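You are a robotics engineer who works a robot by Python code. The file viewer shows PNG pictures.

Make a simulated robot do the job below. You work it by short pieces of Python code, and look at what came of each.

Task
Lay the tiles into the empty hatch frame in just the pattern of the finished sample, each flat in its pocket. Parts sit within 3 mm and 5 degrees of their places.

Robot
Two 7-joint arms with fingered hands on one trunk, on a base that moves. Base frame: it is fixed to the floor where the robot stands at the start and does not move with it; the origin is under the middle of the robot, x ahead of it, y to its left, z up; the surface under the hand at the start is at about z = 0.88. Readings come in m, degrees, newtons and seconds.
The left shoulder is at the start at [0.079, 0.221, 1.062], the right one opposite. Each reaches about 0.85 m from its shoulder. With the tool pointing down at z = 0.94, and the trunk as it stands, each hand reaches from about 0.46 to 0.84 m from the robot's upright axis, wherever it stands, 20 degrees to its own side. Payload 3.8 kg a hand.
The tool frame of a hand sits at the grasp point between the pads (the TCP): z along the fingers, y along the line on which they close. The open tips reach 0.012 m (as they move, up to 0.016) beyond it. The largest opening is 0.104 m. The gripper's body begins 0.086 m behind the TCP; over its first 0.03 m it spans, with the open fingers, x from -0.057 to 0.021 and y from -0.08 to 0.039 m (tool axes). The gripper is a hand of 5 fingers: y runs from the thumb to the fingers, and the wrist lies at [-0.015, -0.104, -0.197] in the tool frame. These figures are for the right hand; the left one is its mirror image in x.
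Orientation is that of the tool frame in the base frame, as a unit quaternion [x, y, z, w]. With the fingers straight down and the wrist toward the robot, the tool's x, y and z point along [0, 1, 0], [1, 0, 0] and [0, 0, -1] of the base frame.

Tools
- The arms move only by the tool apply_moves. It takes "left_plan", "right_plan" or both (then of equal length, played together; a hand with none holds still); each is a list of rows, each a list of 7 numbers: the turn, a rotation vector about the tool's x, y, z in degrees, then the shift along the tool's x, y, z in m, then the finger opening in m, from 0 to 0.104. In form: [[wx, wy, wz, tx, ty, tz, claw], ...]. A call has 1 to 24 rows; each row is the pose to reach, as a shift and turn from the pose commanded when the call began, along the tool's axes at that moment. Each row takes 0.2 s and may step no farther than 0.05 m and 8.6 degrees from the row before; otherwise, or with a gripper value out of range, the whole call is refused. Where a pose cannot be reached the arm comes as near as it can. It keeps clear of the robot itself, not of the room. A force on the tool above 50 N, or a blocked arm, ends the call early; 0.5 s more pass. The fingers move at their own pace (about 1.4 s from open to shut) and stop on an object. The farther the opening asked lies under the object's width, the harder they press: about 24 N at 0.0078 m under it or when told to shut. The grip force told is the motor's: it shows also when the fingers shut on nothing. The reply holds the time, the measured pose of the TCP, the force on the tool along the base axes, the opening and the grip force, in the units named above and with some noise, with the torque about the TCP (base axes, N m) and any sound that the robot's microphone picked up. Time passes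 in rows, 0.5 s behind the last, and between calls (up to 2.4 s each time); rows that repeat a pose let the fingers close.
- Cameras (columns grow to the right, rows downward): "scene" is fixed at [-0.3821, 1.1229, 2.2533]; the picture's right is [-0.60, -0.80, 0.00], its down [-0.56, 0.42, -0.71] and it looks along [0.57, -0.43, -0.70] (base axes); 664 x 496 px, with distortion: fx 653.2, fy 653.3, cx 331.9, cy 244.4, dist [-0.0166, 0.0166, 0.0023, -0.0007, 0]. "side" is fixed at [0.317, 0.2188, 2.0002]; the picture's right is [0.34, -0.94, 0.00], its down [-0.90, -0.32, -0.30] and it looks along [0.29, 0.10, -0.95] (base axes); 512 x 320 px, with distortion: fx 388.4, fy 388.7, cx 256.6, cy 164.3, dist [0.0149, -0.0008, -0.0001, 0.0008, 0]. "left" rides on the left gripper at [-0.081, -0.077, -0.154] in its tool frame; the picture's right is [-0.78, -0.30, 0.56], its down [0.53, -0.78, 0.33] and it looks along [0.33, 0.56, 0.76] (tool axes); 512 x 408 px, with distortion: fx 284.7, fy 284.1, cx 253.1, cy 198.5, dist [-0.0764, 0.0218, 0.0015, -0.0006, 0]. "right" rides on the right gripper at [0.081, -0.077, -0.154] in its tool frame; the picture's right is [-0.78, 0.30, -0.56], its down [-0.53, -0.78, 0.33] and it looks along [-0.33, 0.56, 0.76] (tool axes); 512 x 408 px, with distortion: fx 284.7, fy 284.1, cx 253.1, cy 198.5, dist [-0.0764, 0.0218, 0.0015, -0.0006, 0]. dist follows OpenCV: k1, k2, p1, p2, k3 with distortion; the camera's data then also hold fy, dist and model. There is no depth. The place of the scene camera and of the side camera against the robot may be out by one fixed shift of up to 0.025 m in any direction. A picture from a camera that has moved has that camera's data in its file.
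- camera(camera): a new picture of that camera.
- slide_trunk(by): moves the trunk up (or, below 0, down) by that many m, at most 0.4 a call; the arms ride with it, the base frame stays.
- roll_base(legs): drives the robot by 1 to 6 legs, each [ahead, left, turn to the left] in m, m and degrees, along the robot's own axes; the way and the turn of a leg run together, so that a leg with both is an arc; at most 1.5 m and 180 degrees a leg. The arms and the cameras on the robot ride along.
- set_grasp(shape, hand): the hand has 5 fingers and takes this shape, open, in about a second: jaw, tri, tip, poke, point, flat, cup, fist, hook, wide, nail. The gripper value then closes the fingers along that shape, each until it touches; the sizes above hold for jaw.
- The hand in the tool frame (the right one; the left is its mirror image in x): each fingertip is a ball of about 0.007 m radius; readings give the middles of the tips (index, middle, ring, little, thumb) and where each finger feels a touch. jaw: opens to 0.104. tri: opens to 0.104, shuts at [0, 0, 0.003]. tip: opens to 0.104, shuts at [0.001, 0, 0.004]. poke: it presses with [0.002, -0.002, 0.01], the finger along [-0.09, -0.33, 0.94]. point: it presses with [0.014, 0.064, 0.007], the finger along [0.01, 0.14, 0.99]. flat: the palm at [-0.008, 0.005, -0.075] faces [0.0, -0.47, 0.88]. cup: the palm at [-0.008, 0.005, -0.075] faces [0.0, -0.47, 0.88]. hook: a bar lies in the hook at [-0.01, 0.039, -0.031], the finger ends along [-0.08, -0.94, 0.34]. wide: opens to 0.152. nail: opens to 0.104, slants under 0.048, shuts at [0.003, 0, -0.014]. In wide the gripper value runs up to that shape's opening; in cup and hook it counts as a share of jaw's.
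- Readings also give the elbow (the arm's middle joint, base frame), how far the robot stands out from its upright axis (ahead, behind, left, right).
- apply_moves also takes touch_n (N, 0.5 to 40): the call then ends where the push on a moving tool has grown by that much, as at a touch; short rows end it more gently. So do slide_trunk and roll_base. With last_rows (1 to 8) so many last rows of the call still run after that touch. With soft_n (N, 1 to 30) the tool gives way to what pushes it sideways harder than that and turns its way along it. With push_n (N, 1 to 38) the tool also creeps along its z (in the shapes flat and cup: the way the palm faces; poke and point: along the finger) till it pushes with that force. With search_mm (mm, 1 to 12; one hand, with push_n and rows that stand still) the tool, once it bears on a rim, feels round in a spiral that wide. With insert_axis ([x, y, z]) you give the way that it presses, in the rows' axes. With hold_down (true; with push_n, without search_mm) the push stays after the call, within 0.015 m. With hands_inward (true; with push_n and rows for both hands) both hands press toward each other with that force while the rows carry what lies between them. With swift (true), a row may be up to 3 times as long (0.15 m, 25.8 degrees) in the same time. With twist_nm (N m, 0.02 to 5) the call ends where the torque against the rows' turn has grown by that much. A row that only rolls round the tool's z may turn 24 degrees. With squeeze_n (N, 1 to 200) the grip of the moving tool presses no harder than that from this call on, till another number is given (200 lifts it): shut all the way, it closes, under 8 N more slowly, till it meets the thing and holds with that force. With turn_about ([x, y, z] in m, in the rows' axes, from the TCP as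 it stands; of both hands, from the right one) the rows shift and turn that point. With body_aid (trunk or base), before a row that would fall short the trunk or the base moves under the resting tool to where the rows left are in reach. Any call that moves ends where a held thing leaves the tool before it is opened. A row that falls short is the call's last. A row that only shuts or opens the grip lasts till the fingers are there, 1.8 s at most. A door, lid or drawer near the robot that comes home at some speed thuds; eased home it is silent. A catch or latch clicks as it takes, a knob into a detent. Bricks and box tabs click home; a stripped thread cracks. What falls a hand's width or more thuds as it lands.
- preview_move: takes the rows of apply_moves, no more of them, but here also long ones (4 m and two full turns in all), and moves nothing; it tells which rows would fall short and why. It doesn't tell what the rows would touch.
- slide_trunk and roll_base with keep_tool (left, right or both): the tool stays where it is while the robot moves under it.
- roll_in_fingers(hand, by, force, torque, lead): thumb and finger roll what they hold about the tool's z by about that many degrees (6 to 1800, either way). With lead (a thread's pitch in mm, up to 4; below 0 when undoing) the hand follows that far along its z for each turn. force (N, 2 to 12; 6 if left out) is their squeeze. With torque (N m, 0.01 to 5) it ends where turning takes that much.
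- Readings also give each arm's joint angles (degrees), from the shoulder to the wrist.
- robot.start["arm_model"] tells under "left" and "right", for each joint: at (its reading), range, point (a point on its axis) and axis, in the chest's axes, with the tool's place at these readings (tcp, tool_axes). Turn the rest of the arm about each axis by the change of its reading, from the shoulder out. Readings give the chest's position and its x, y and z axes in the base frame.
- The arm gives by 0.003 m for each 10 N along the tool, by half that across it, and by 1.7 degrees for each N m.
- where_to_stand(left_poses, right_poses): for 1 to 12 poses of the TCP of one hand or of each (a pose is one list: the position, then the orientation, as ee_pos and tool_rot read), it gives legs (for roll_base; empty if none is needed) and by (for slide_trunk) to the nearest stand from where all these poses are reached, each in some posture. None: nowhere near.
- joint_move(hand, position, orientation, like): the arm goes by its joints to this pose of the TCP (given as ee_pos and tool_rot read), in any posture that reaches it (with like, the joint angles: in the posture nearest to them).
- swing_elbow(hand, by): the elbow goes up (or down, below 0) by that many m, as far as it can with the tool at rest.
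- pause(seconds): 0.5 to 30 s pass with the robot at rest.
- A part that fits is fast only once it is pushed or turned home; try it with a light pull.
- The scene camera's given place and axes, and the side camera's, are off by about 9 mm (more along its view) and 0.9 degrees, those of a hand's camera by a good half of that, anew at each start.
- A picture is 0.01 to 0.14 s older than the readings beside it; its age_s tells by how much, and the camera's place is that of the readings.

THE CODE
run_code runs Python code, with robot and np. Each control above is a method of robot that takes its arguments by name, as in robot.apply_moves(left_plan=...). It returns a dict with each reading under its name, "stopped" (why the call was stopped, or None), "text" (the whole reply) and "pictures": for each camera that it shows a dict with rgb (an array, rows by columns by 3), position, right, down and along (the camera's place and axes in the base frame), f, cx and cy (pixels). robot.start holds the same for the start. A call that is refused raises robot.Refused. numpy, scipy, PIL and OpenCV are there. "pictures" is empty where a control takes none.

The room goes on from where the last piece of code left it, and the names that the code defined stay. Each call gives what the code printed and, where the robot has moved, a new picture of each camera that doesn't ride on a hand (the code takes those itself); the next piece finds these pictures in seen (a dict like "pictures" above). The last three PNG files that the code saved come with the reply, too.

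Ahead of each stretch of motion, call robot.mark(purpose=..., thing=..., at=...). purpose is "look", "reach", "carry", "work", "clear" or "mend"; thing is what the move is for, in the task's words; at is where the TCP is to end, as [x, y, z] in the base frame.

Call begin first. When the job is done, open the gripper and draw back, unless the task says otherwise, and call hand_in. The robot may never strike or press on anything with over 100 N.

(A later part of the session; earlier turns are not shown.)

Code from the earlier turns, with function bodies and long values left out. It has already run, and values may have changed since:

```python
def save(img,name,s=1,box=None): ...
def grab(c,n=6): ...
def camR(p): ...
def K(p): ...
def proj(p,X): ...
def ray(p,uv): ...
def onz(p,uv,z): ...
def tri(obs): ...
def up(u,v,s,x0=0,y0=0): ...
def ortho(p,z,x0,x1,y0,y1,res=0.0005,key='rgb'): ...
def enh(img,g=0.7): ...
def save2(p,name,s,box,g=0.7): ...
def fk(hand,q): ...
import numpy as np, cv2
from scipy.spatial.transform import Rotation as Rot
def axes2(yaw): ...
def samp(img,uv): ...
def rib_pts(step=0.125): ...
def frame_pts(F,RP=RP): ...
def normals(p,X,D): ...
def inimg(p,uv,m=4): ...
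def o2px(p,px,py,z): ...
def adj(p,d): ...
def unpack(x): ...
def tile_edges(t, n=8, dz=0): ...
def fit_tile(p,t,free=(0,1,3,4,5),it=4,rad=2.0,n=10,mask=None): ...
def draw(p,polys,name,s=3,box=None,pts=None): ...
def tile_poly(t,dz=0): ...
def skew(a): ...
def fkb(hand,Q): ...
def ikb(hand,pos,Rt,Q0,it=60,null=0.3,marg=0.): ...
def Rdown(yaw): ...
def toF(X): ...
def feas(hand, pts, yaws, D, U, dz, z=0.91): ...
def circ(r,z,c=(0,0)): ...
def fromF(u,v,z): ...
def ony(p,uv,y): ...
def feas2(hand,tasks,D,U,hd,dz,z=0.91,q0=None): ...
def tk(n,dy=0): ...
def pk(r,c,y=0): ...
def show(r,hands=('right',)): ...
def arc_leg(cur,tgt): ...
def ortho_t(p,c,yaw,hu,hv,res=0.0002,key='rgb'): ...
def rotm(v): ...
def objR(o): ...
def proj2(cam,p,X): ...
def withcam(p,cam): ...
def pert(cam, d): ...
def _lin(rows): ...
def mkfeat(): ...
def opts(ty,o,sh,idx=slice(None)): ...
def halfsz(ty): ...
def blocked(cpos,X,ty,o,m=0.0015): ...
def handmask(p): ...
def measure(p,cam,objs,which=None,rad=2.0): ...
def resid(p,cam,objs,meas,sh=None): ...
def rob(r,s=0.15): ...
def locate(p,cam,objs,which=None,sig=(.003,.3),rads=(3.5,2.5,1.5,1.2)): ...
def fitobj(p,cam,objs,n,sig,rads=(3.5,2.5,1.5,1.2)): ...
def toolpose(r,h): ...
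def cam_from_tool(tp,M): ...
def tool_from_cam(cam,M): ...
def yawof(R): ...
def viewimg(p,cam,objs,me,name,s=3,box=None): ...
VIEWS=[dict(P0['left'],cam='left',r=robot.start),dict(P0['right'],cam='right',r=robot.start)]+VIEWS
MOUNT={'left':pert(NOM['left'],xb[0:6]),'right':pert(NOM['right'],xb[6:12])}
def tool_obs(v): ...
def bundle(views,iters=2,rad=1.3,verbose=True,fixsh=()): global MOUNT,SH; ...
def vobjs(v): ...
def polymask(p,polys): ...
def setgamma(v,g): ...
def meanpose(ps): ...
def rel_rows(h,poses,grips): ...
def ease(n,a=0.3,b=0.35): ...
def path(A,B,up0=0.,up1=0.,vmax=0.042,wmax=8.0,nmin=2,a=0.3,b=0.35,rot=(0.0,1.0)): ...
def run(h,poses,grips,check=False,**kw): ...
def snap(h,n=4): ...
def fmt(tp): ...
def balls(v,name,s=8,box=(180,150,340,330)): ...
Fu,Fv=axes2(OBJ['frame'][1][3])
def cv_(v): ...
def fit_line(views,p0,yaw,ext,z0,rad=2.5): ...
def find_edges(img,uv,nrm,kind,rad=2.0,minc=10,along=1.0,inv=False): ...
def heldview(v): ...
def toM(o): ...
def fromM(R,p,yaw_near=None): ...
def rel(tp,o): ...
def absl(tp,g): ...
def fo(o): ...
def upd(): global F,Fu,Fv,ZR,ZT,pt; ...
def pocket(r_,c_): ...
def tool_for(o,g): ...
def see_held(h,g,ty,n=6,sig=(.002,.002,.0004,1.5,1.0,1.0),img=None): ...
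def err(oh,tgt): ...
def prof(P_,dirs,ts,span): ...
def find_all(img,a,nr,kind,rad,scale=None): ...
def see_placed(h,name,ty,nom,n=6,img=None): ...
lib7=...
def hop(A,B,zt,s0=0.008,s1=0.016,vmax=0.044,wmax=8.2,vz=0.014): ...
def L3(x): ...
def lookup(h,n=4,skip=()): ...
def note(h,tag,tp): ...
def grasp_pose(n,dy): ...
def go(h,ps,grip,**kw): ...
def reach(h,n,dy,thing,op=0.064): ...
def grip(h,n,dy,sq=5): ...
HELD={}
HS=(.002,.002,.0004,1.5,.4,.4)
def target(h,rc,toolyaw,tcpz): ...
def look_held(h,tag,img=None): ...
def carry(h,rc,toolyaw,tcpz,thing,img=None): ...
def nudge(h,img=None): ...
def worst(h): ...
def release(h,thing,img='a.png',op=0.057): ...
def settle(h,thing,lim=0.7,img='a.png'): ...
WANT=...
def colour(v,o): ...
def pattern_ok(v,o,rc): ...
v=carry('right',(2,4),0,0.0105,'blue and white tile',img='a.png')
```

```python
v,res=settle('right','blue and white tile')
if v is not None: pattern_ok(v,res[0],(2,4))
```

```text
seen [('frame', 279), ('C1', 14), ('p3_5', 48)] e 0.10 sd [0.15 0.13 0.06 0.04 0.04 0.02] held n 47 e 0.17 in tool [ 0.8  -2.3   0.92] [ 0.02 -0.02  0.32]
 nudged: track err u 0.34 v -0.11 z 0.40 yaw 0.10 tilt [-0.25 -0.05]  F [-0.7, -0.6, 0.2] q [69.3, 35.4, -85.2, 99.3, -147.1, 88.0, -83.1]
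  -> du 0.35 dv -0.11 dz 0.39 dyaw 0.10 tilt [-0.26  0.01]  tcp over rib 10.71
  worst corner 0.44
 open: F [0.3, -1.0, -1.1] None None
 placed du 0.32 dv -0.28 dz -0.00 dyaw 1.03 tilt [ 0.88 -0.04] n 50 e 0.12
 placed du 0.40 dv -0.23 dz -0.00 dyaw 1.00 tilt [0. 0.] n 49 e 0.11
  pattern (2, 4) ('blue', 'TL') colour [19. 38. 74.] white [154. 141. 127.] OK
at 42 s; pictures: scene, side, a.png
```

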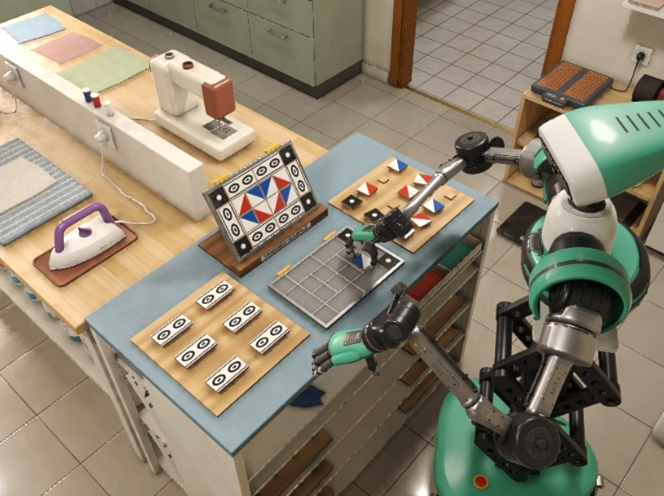

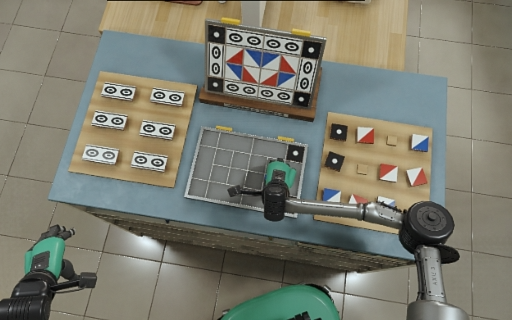

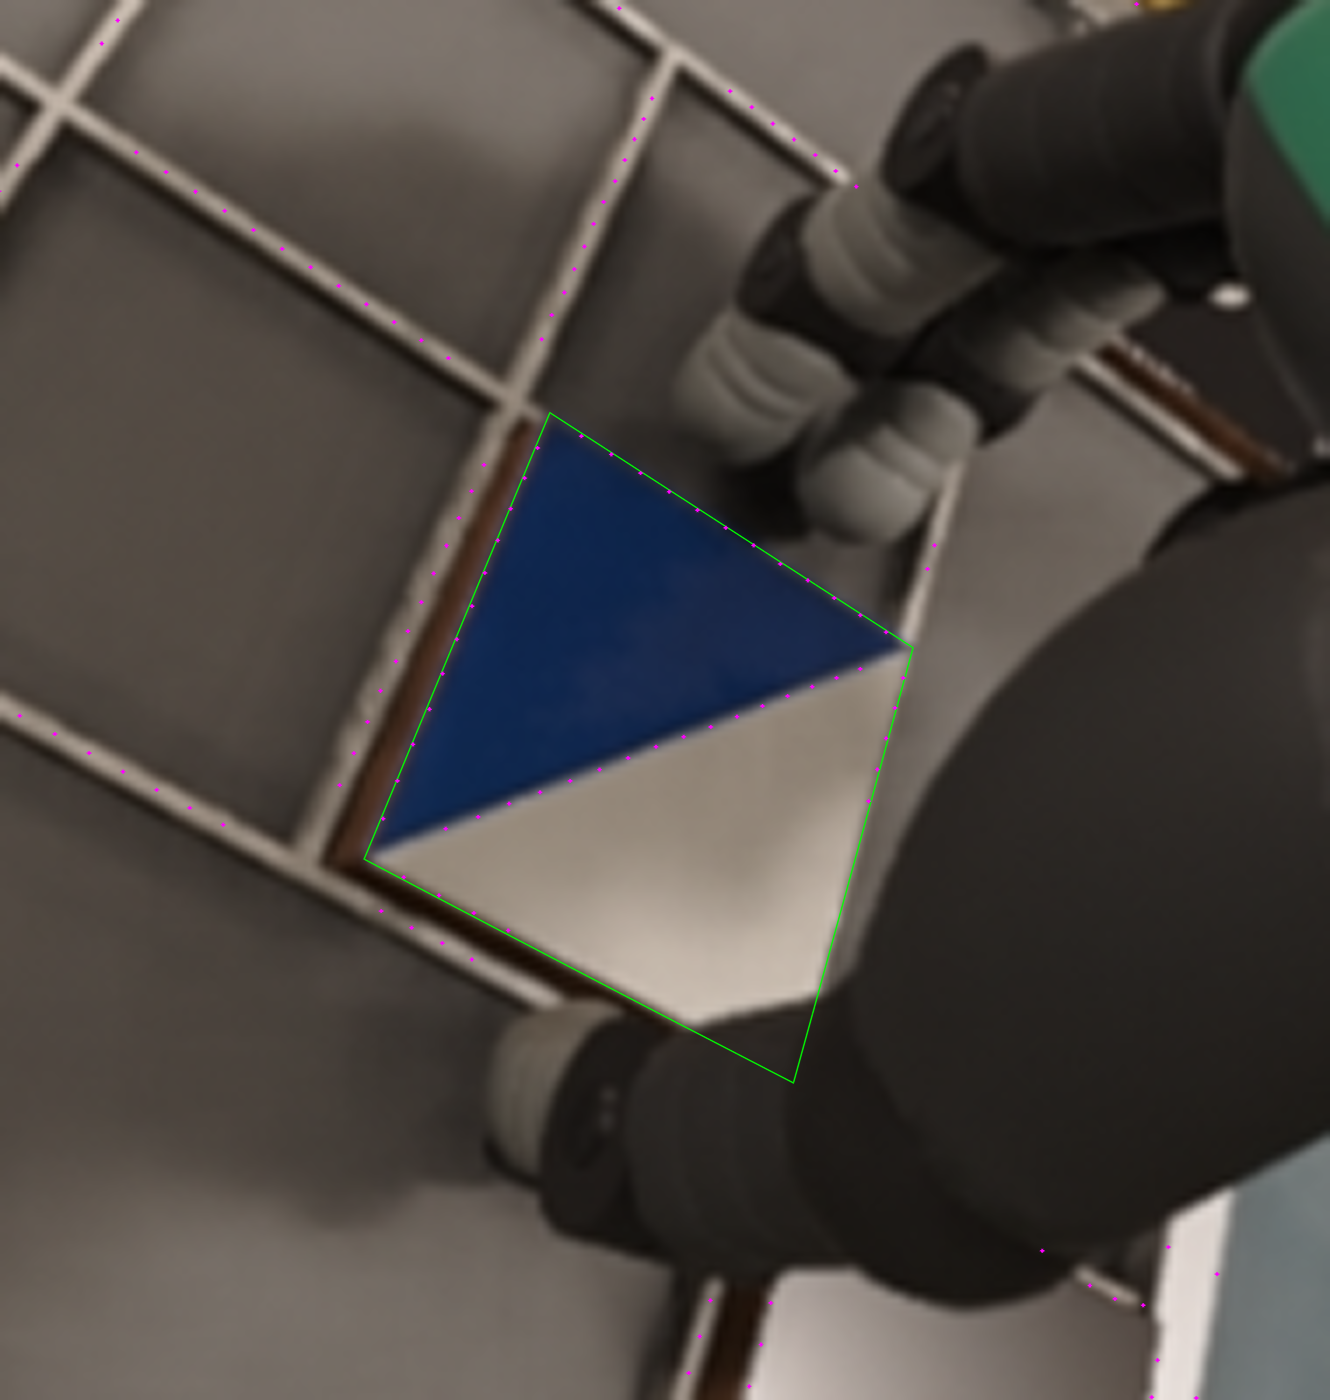

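```python
lib7=lib7.replace("return Rdown(o[3]+dy),o[:3]+[0,0,GZ]","R=Rdown(o[3]+dy); return R,o[:3]+[0,0,GZ]+R[:,1]*0.0015").replace("B[1]+[0,0,0.003]","B[1]+[0,0,0.004]").replace("DATA=[]\n","").replace("HELD={}\n","").replace("GZ=0.0005","GZ=0.0002")
exec(lib7)
def onetile(h,n,dy,rc,toolyaw,tcpz,thing):
    v=reach(h,n,dy,thing)
    v=grip(h,n,dy)
    v=carry(h,rc,toolyaw,tcpz,thing,img='b.png')
    if rc in WANT: assert pattern_ok(v,HELD[h]['oh'],rc)
    v,res=settle(h,thing)
    if v is not None and rc in WANT: pattern_ok(v,res[0],rc)
    return v,res
v,res=onetile('right','B4',0,(1,1),0,0.0105,'red and white tile')
```

```text
at B4: track err u 0.80 v -2.21 z -1.33 yaw -0.19 tilt [ 0.28 -0.34]  F [-1.0, 0.3, 0.0] q [62.1, 100.7, -87.6, 104.1, -107.6, 25.4, -156.1]
  seen [('A2', 54), ('B3', 64), ('B4', 35), ('C3', 29)] e 0.19 rows 16
 grip: track err u -0.81 v -0.53 z -0.37 yaw -0.17 tilt [-0.24 -0.13]  F [0.3, 0.1, 0.1] q [62.2, 100.2, -87.2, 103.8, -107.4, 26.5, -156.2]
  w 0.0450 gf 5.2 [[0.0091, 0.0228, 0.0038], [-0.009, 0.0231, 0.0039], None, None, [0.0001, -0.0243, 0.0034]] 
  tile moved du 0.18 dv 0.17 dz 0.03 dyaw 0.13 tilt [ 0.02 -0.03] in tool [-1.19 -1.23 -0.19] n 45 e 0.13
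 seen [('frame', 192), ('E1', 34), ('p2_4', 38)] e 0.16 sd [0.21 0.27 0.07 0.07 0.07 0.02] held n 45 e 0.10 in tool [-1.08 -1.69 -0.32] [-0.26 -0.45 -0.51]
 over pocket (19 rows): track err u 0.70 v -0.53 z 1.87 yaw 0.21 tilt [0.01 0.08]  F [0.4, -0.4, 0.0] q [77.0, -0.5, -87.1, 45.2, -140.6, 74.8, -95.3]
  -> du 0.61 dv -0.99 dz 6.00 dyaw 0.71 tilt [ 0.18 -0.43]  tcp over rib 16.37
  pattern (1, 1) ('red', 'BR') colour [136.  36.  24.] white [151. 139. 125.] OK
 seen [('frame', 188), ('E1', 29), ('p2_4', 35)] e 0.19 sd [0.2  0.27 0.07 0.07 0.07 0.02] held n 46 e 0.17 in tool [-0.49 -1.78 -0.22] [-0.22 -0.43  0.94]
 nudged: track err u 0.27 v 0.47 z 0.09 yaw 0.24 tilt [-0.38 -0.23]  F [0.2, -0.2, -0.8] q [76.6, -1.4, -87.3, 43.3, -140.7, 74.0, -95.2]
  -> du -0.32 dv 0.39 dz -0.01 dyaw -1.21 tilt [ 0.13 -0.4 ]  tcp over rib 10.46
  worst corner 0.92
 seen [('frame', 187), ('E1', 30), ('p2_4', 32)] e 0.17 sd [0.21 0.26 0.07 0.07 0.07 0.02] held n 45 e 0.15 in tool [-1.7  -1.3   0.04] [ 0.18  0.4  -0.03]
 nudged: track err u 0.54 v 0.60 z 0.15 yaw -0.47 tilt [ 0.32 -0.1 ]  F [-0.2, 0.0, -0.7] q [76.5, 0.0, -87.3, 45.4, -140.8, 73.5, -94.9]
  -> du 1.73 dv 1.07 dz -0.14 dyaw 0.50 tilt [-0.24  1.13]  tcp over rib 10.61
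  worst corner 1.77
 seen [('frame', 187), ('E1', 30), ('p2_4', 38)] e 0.19 sd [0.19 0.25 0.07 0.07 0.06 0.02] held n 45 e 0.15 in tool [-1.74 -1.26  0.1 ] [ 0.2   0.47 -0.07]
 nudged: track err u -0.19 v -0.50 z -0.19 yaw 0.11 tilt [ 0.02 -0.01]  F [0.2, 0.9, -0.5] q [76.7, -1.8, -87.6, 43.0, -140.8, 74.0, -95.4]
  -> du -0.15 dv -0.45 dz -0.25 dyaw 0.15 tilt [-0.    0.09]  tcp over rib 10.53
  worst corner 0.51
 open: F [-0.4, -0.1, -0.2] None None
 placed du -0.58 dv -0.69 dz -0.44 dyaw 0.07 tilt [ 1.52 -0.28] n 46 e 0.17
 placed du -0.72 dv -0.77 dz 0.00 dyaw -0.19 tilt [ 0. -0.] n 46 e 0.14
  pattern (1, 1) ('red', 'BR') colour [149.  43.  30.] white [159. 147. 132.] OK
at 55 s; pictures: scene, side, b.png, a.png
```

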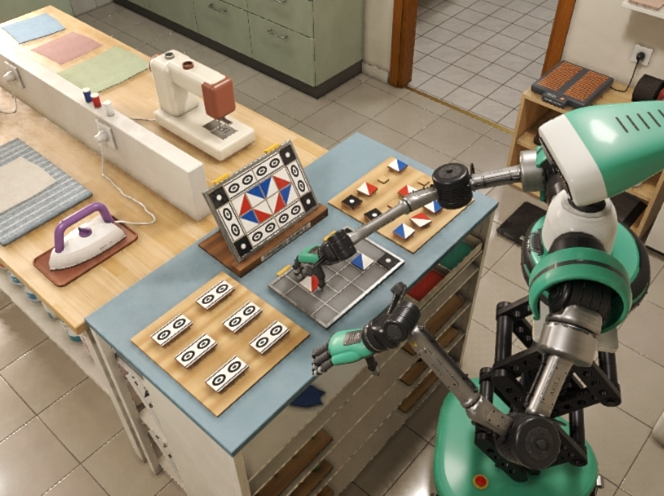

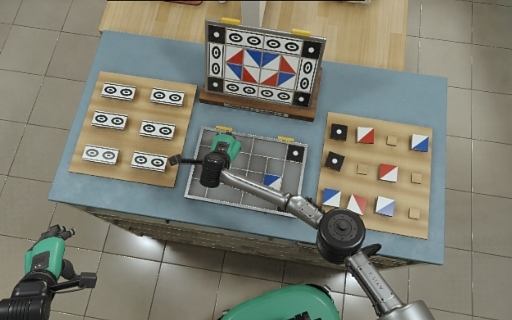

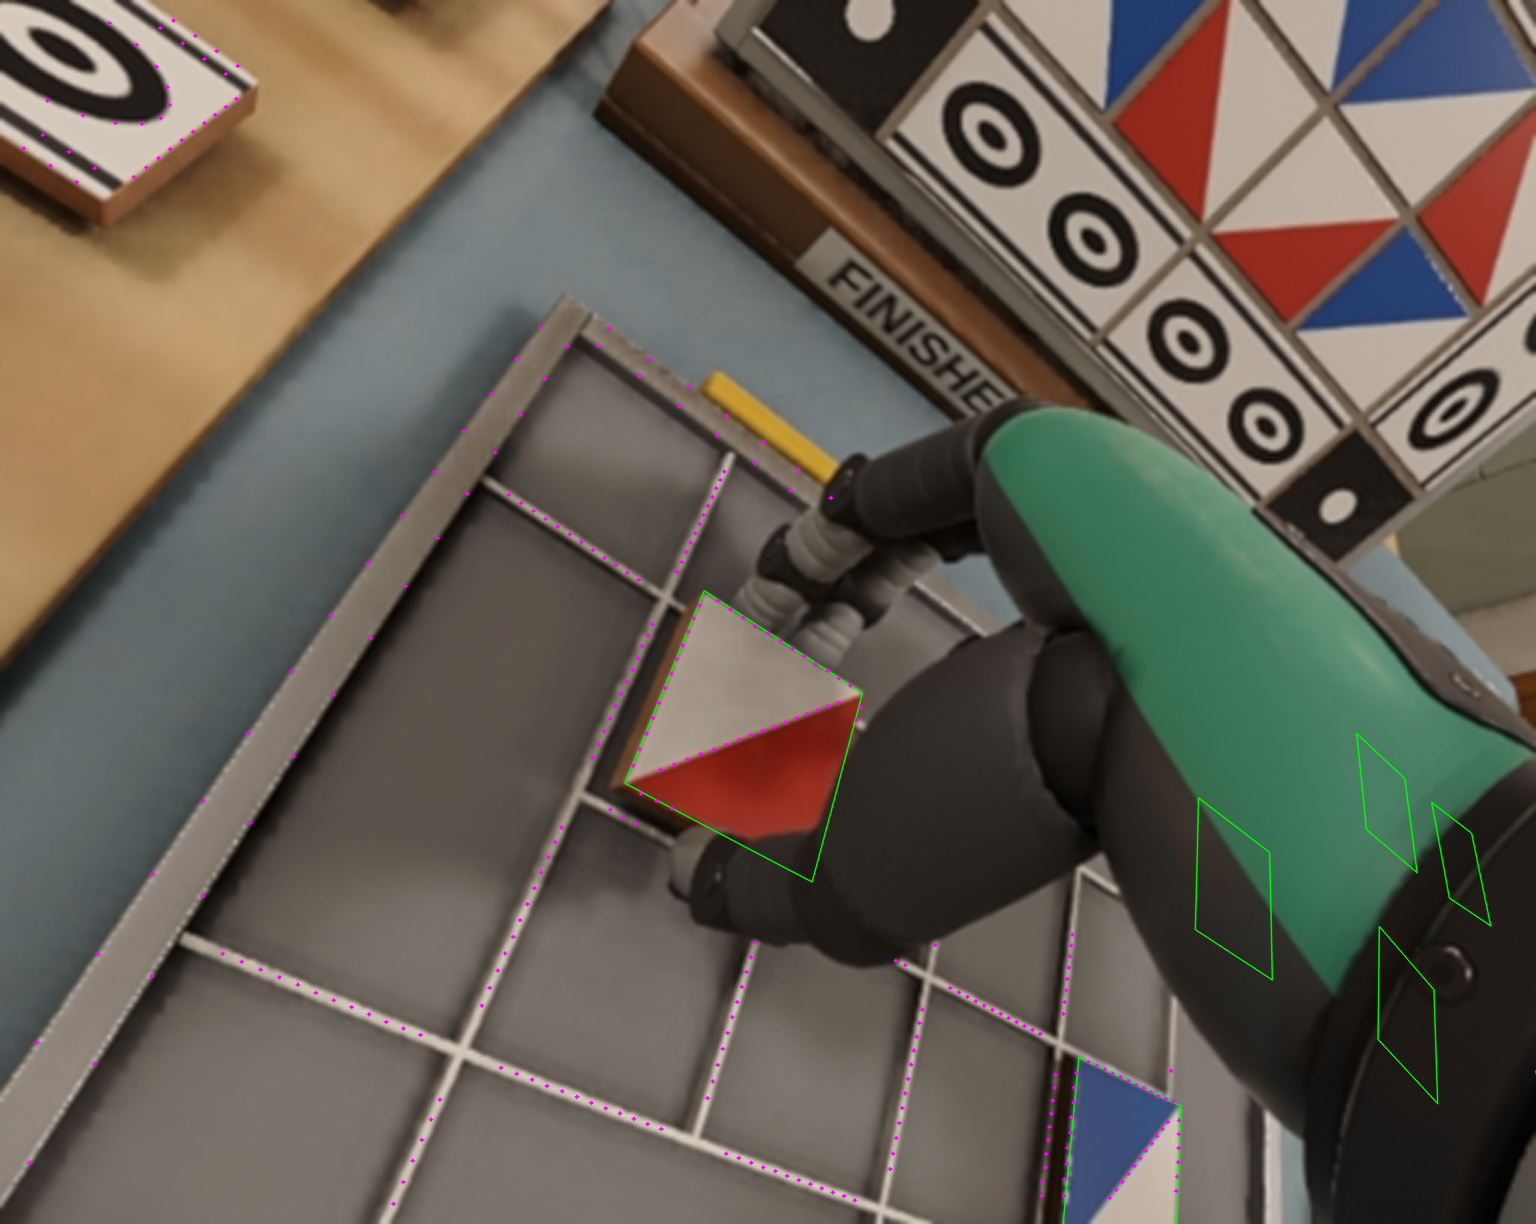

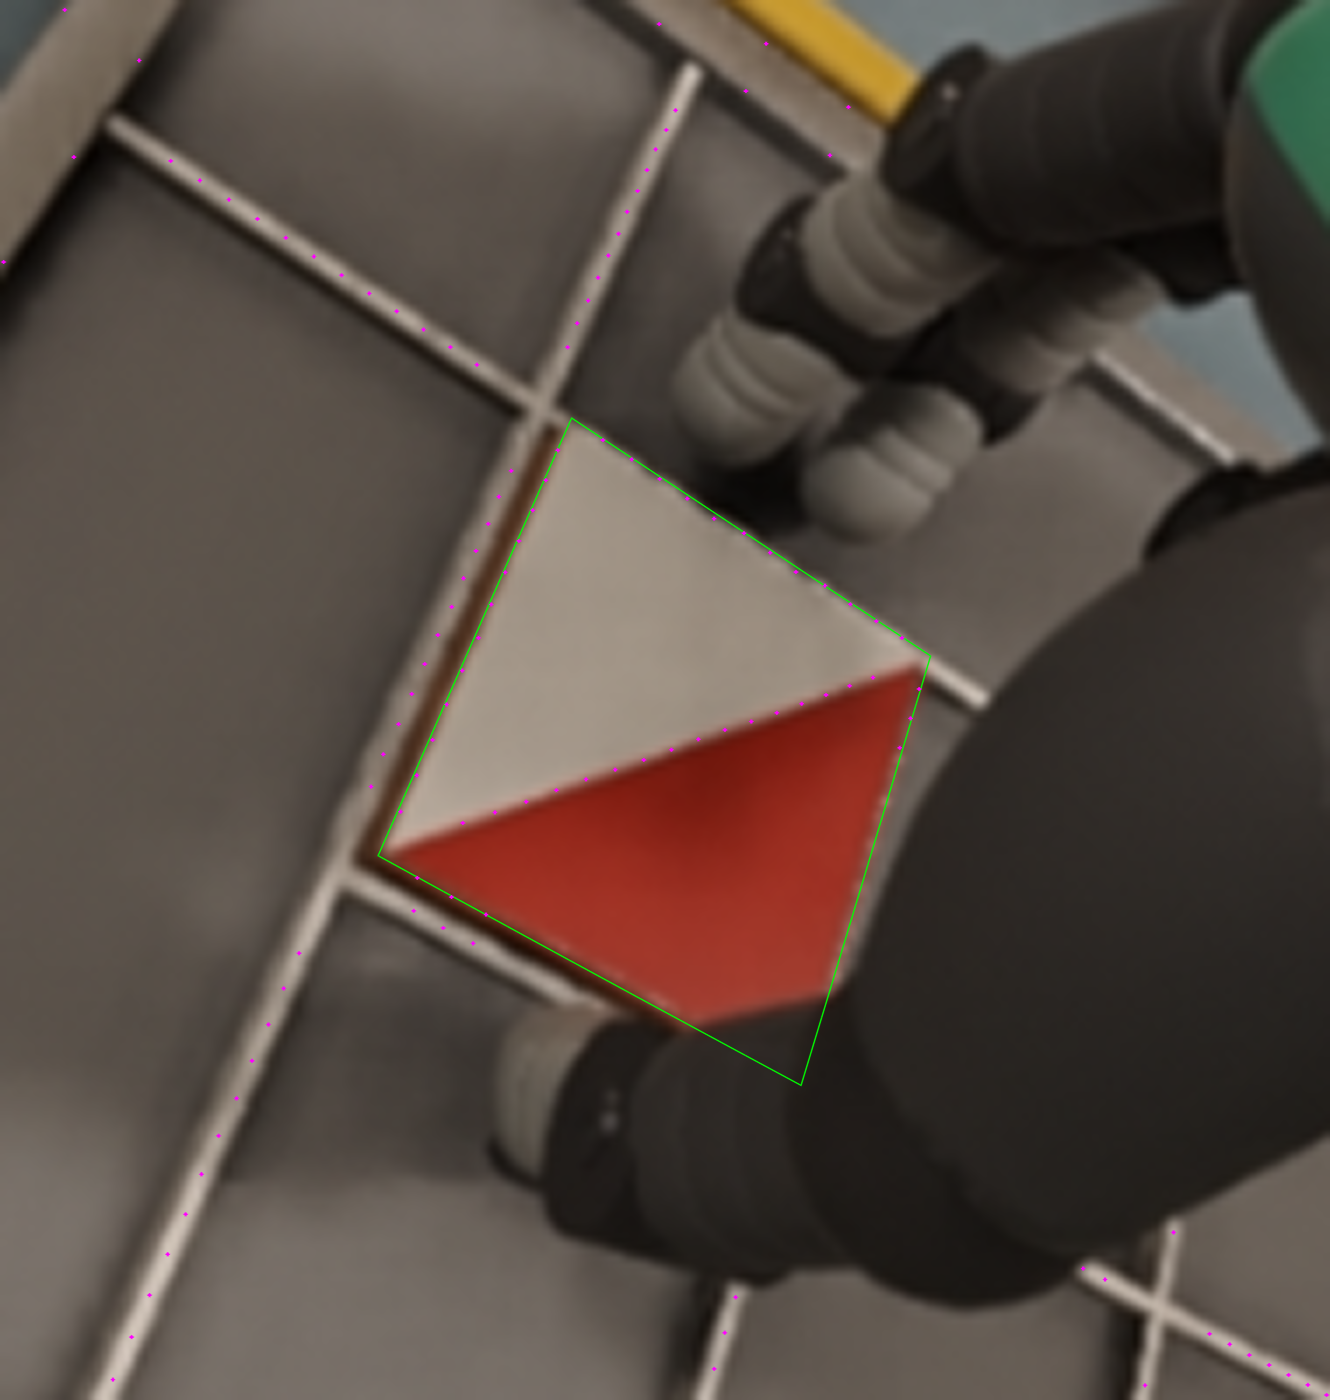

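```python
vv=VIEWS[-1]; H=HELD['right']; tp=tool_from_cam(vv['fit'],MOUNT['right'])
for st in (np.zeros(3),np.array([-.0007,0,0]),np.array([.0007,0,0])):
    g0=(H['g0'][0],H['g0'][1]+st)
    oh,meh,cvh,eh=fitobj(heldview(vv),vv['fit'],{'t':(H['ty'],absl(tp,g0))},'t',HS); print(np.round(rel(tp,oh)[1]*1e3,2),fo(oh),eh)
    if not st.any():
        viewimg(vv,vv['fit'],{'t':(H['ty'],oh)},meh,'a.png',13,(195,185,300,295))
        print(meh[0][1]); print(np.round(resid(vv,vv['fit'],{'t':(H['ty'],oh)},meh),2)); print(np.round(meh[0][4],2))
save(vv['rgb'],'b.png',13,(195,185,300,295))
```

```text
[-1.08 -1.69 -0.32] [623.97 425.01 910.38] yaw 10.16 tilt [ 0.18 -0.43] 0.10574547795890674
[ 0  2  4  6  8 10 12 14 16 18 20 21 22 23 24 25 26 27 28 29 31 33 35 37 39 41 43 45 47 48 49 50 51 52 53 54 55 56 57 58 59 60 61 62 63]
[ 0.1   0.16  0.21  0.43  0.03 -0.11 -0.09 -0.11  0.22 -0.23 -0.26  0.71 -0.24  0.77  0.82  0.04  0.57 -0.06  0.34  0.04  0.03  0.02  0.05  0.08
 -0.03  0.01 -0.03  0.02  0.07 -0.09 -0.07 -0.13 -0.18 -0.06 -0.02 -0.06 -0.13 -0.07  0.04  0.07  0.02 -0.02 -0.05  0.05  0.14]
[1.  1.  1.  1.  1.  1.  1.  1.  1.  1.  1.  1.  1.  0.8 1.  1.  1.  1.  1.  1.  1.  1.  1.  1.  1.  1.  1.  1.  1.  1.  1.  1.  1.  1.  1.  1.  1.
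 1.  1.  1.  1.  1.  1.  1.  1. ]
[-1.09 -1.69 -0.32] [623.97 425.01 910.37] yaw 10.16 tilt [ 0.18 -0.44] 0.10689702926836088
[-1.08 -1.7  -0.33] [623.96 425.01 910.38] yaw 10.16 tilt [ 0.18 -0.43] 0.10674122536000458
at 55 s; pictures: a.png, b.png
```

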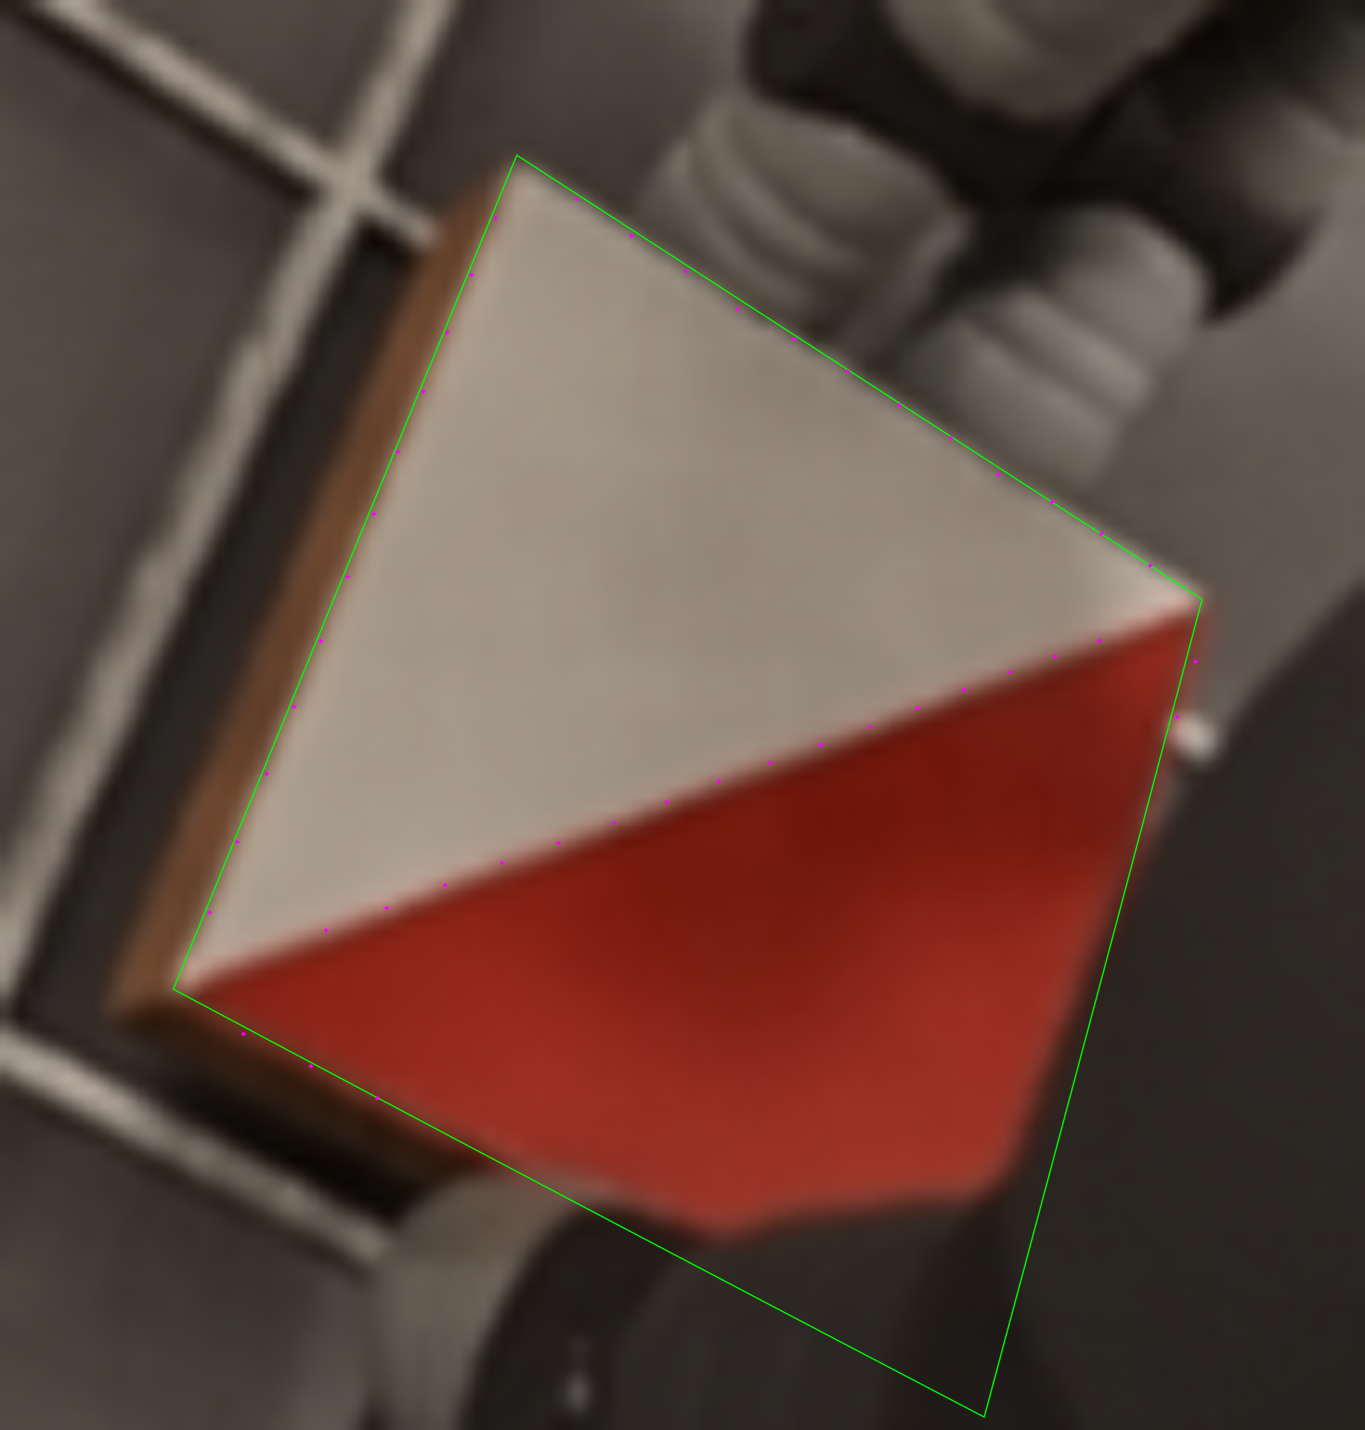

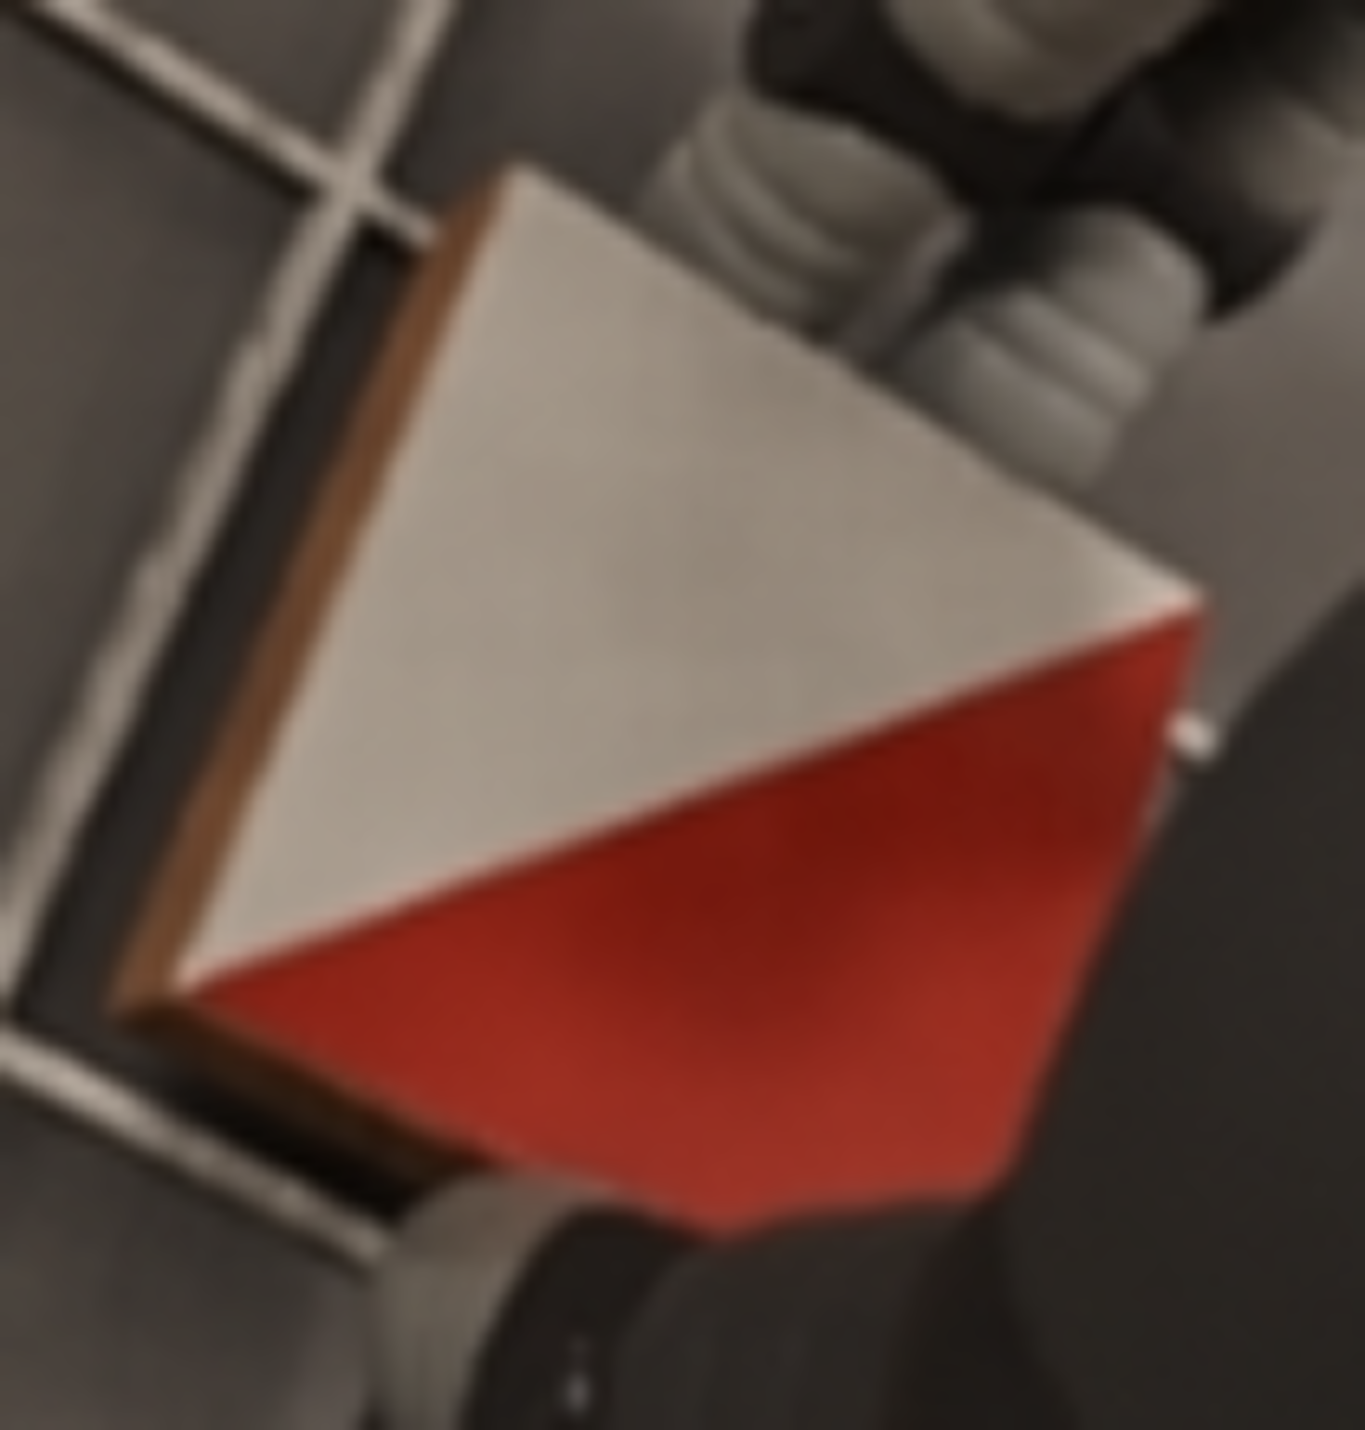

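```python
ALL=[]
_snap=snap
def snap(h,n=4):
    v=_snap(h,n); ALL.append(v); return v
def settle(h,thing,lim=0.7,img='a.png'):
    H=HELD[h]; g=H['g']; v=nudge(h); w=worst(h); print('  worst corner %.2f'%w)
    dg=np.linalg.norm((H['g'][1]-g[1])[:2])*1e3; da=np.degrees(np.linalg.norm(Rot.from_matrix(H['g'][0]@g[0].T).as_rotvec()))
    if w>lim and (dg>0.35 or da>0.6): print('tile moved in the hand or bad fit',dg,da); return None,None
    if w>lim or abs(H['oh'][2]-H['tgt'][2])>0.0016:
        v=nudge(h); w=worst(h); print('  worst corner %.2f'%w)
    if w>lim+0.1: print('not released'); return None,None
    return release(h,thing,img=img)
v,res=onetile('right','A4',-90,(1,2),0,0.0113,'blue and white tile')
```

```text
at A4: track err u 2.10 v -0.95 z -3.12 yaw -0.09 tilt [0.13 0.32]  F [-0.2, 0.9, 0.5] q [70.6, 53.0, -77.5, 51.0, -129.1, 95.3, -60.9]
  seen [('A4', 36), ('B3', 14)] e 0.11 rows 19
 grip: track err u -0.79 v -0.49 z 1.01 yaw 0.06 tilt [-0.17 -0.07]  F [0.5, 0.1, 0.0] q [71.0, 52.8, -77.6, 51.3, -129.5, 95.8, -60.5]
  w 0.0453 gf 4.9 [[0.0089, 0.0227, 0.0035], [-0.0077, 0.0238, 0.0026], None, None, [-0.0004, -0.0244, 0.003]] 
  tile moved du -0.21 dv -0.92 dz 0.05 dyaw 0.74 tilt [-0.03 -0.04] in tool [-0.43 -0.92  1.16] n 45 e 0.12
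 seen [('frame', 177), ('p2_4', 49), ('p1_1', 63)] e 0.22 sd [0.28 0.28 0.11 0.08 0.09 0.03] held n 43 e 0.07 in tool [-0.02 -0.99  1.02] [-0.08  0.01  0.31]
 over pocket (18 rows): track err u -1.93 v 1.45 z 1.54 yaw -0.21 tilt [-0.04  0.03]  F [0.3, 0.5, -0.4] q [76.7, 12.7, -88.8, 64.3, -141.1, 78.8, -89.6]
  -> du -2.35 dv 1.38 dz 5.69 dyaw -0.52 tilt [-0.02 -0.05]  tcp over rib 16.84
  pattern (1, 2) ('blue', 'TR') colour [22. 39. 74.] white [155. 143. 129.] OK
 seen [('frame', 171), ('p2_4', 49), ('p1_1', 64)] e 0.19 sd [0.27 0.26 0.1  0.08 0.08 0.03] held n 44 e 0.09 in tool [-0.02 -1.01  0.98] [-0.11 -0.02  0.35]
 nudged: track err u 0.81 v 0.07 z -0.35 yaw -0.02 tilt [-0.06 -0.06]  F [-0.2, 0.2, -0.6] q [76.2, 13.4, -89.2, 65.2, -141.5, 78.3, -89.4]
  -> du 0.81 dv 0.05 dz -0.32 dyaw -0.06 tilt [-0.1  -0.07]  tcp over rib 10.80
  worst corner 0.85
 seen [('frame', 171), ('p2_4', 49), ('p1_1', 64)] e 0.20 sd [0.26 0.25 0.09 0.07 0.08 0.03] held n 45 e 0.09 in tool [-0.02 -0.97  1.01] [-0.17 -0.04  0.31]
 nudged: track err u -0.18 v -0.57 z 0.10 yaw -0.07 tilt [-0.06 -0.04]  F [-0.1, -1.1, 0.4] q [76.2, 13.2, -89.1, 65.1, -141.4, 78.3, -89.4]
  -> du -0.18 dv -0.53 dz 0.07 dyaw -0.02 tilt [-0.08 -0.09]  tcp over rib 11.22
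  worst corner 0.53
 open: F [-1.2, 0.1, -0.5] None None
 placed du -0.79 dv -0.56 dz -0.56 dyaw -0.02 tilt [0.58 0.46] n 49 e 0.12
 placed du -1.00 dv -0.73 dz -0.00 dyaw 0.10 tilt [0. 0.] n 48 e 0.23
  pattern (1, 2) ('blue', 'TR') colour [17. 36. 70.] white [147. 135. 121.] OK
at 68 s; pictures: scene, side, b.png, a.png
```

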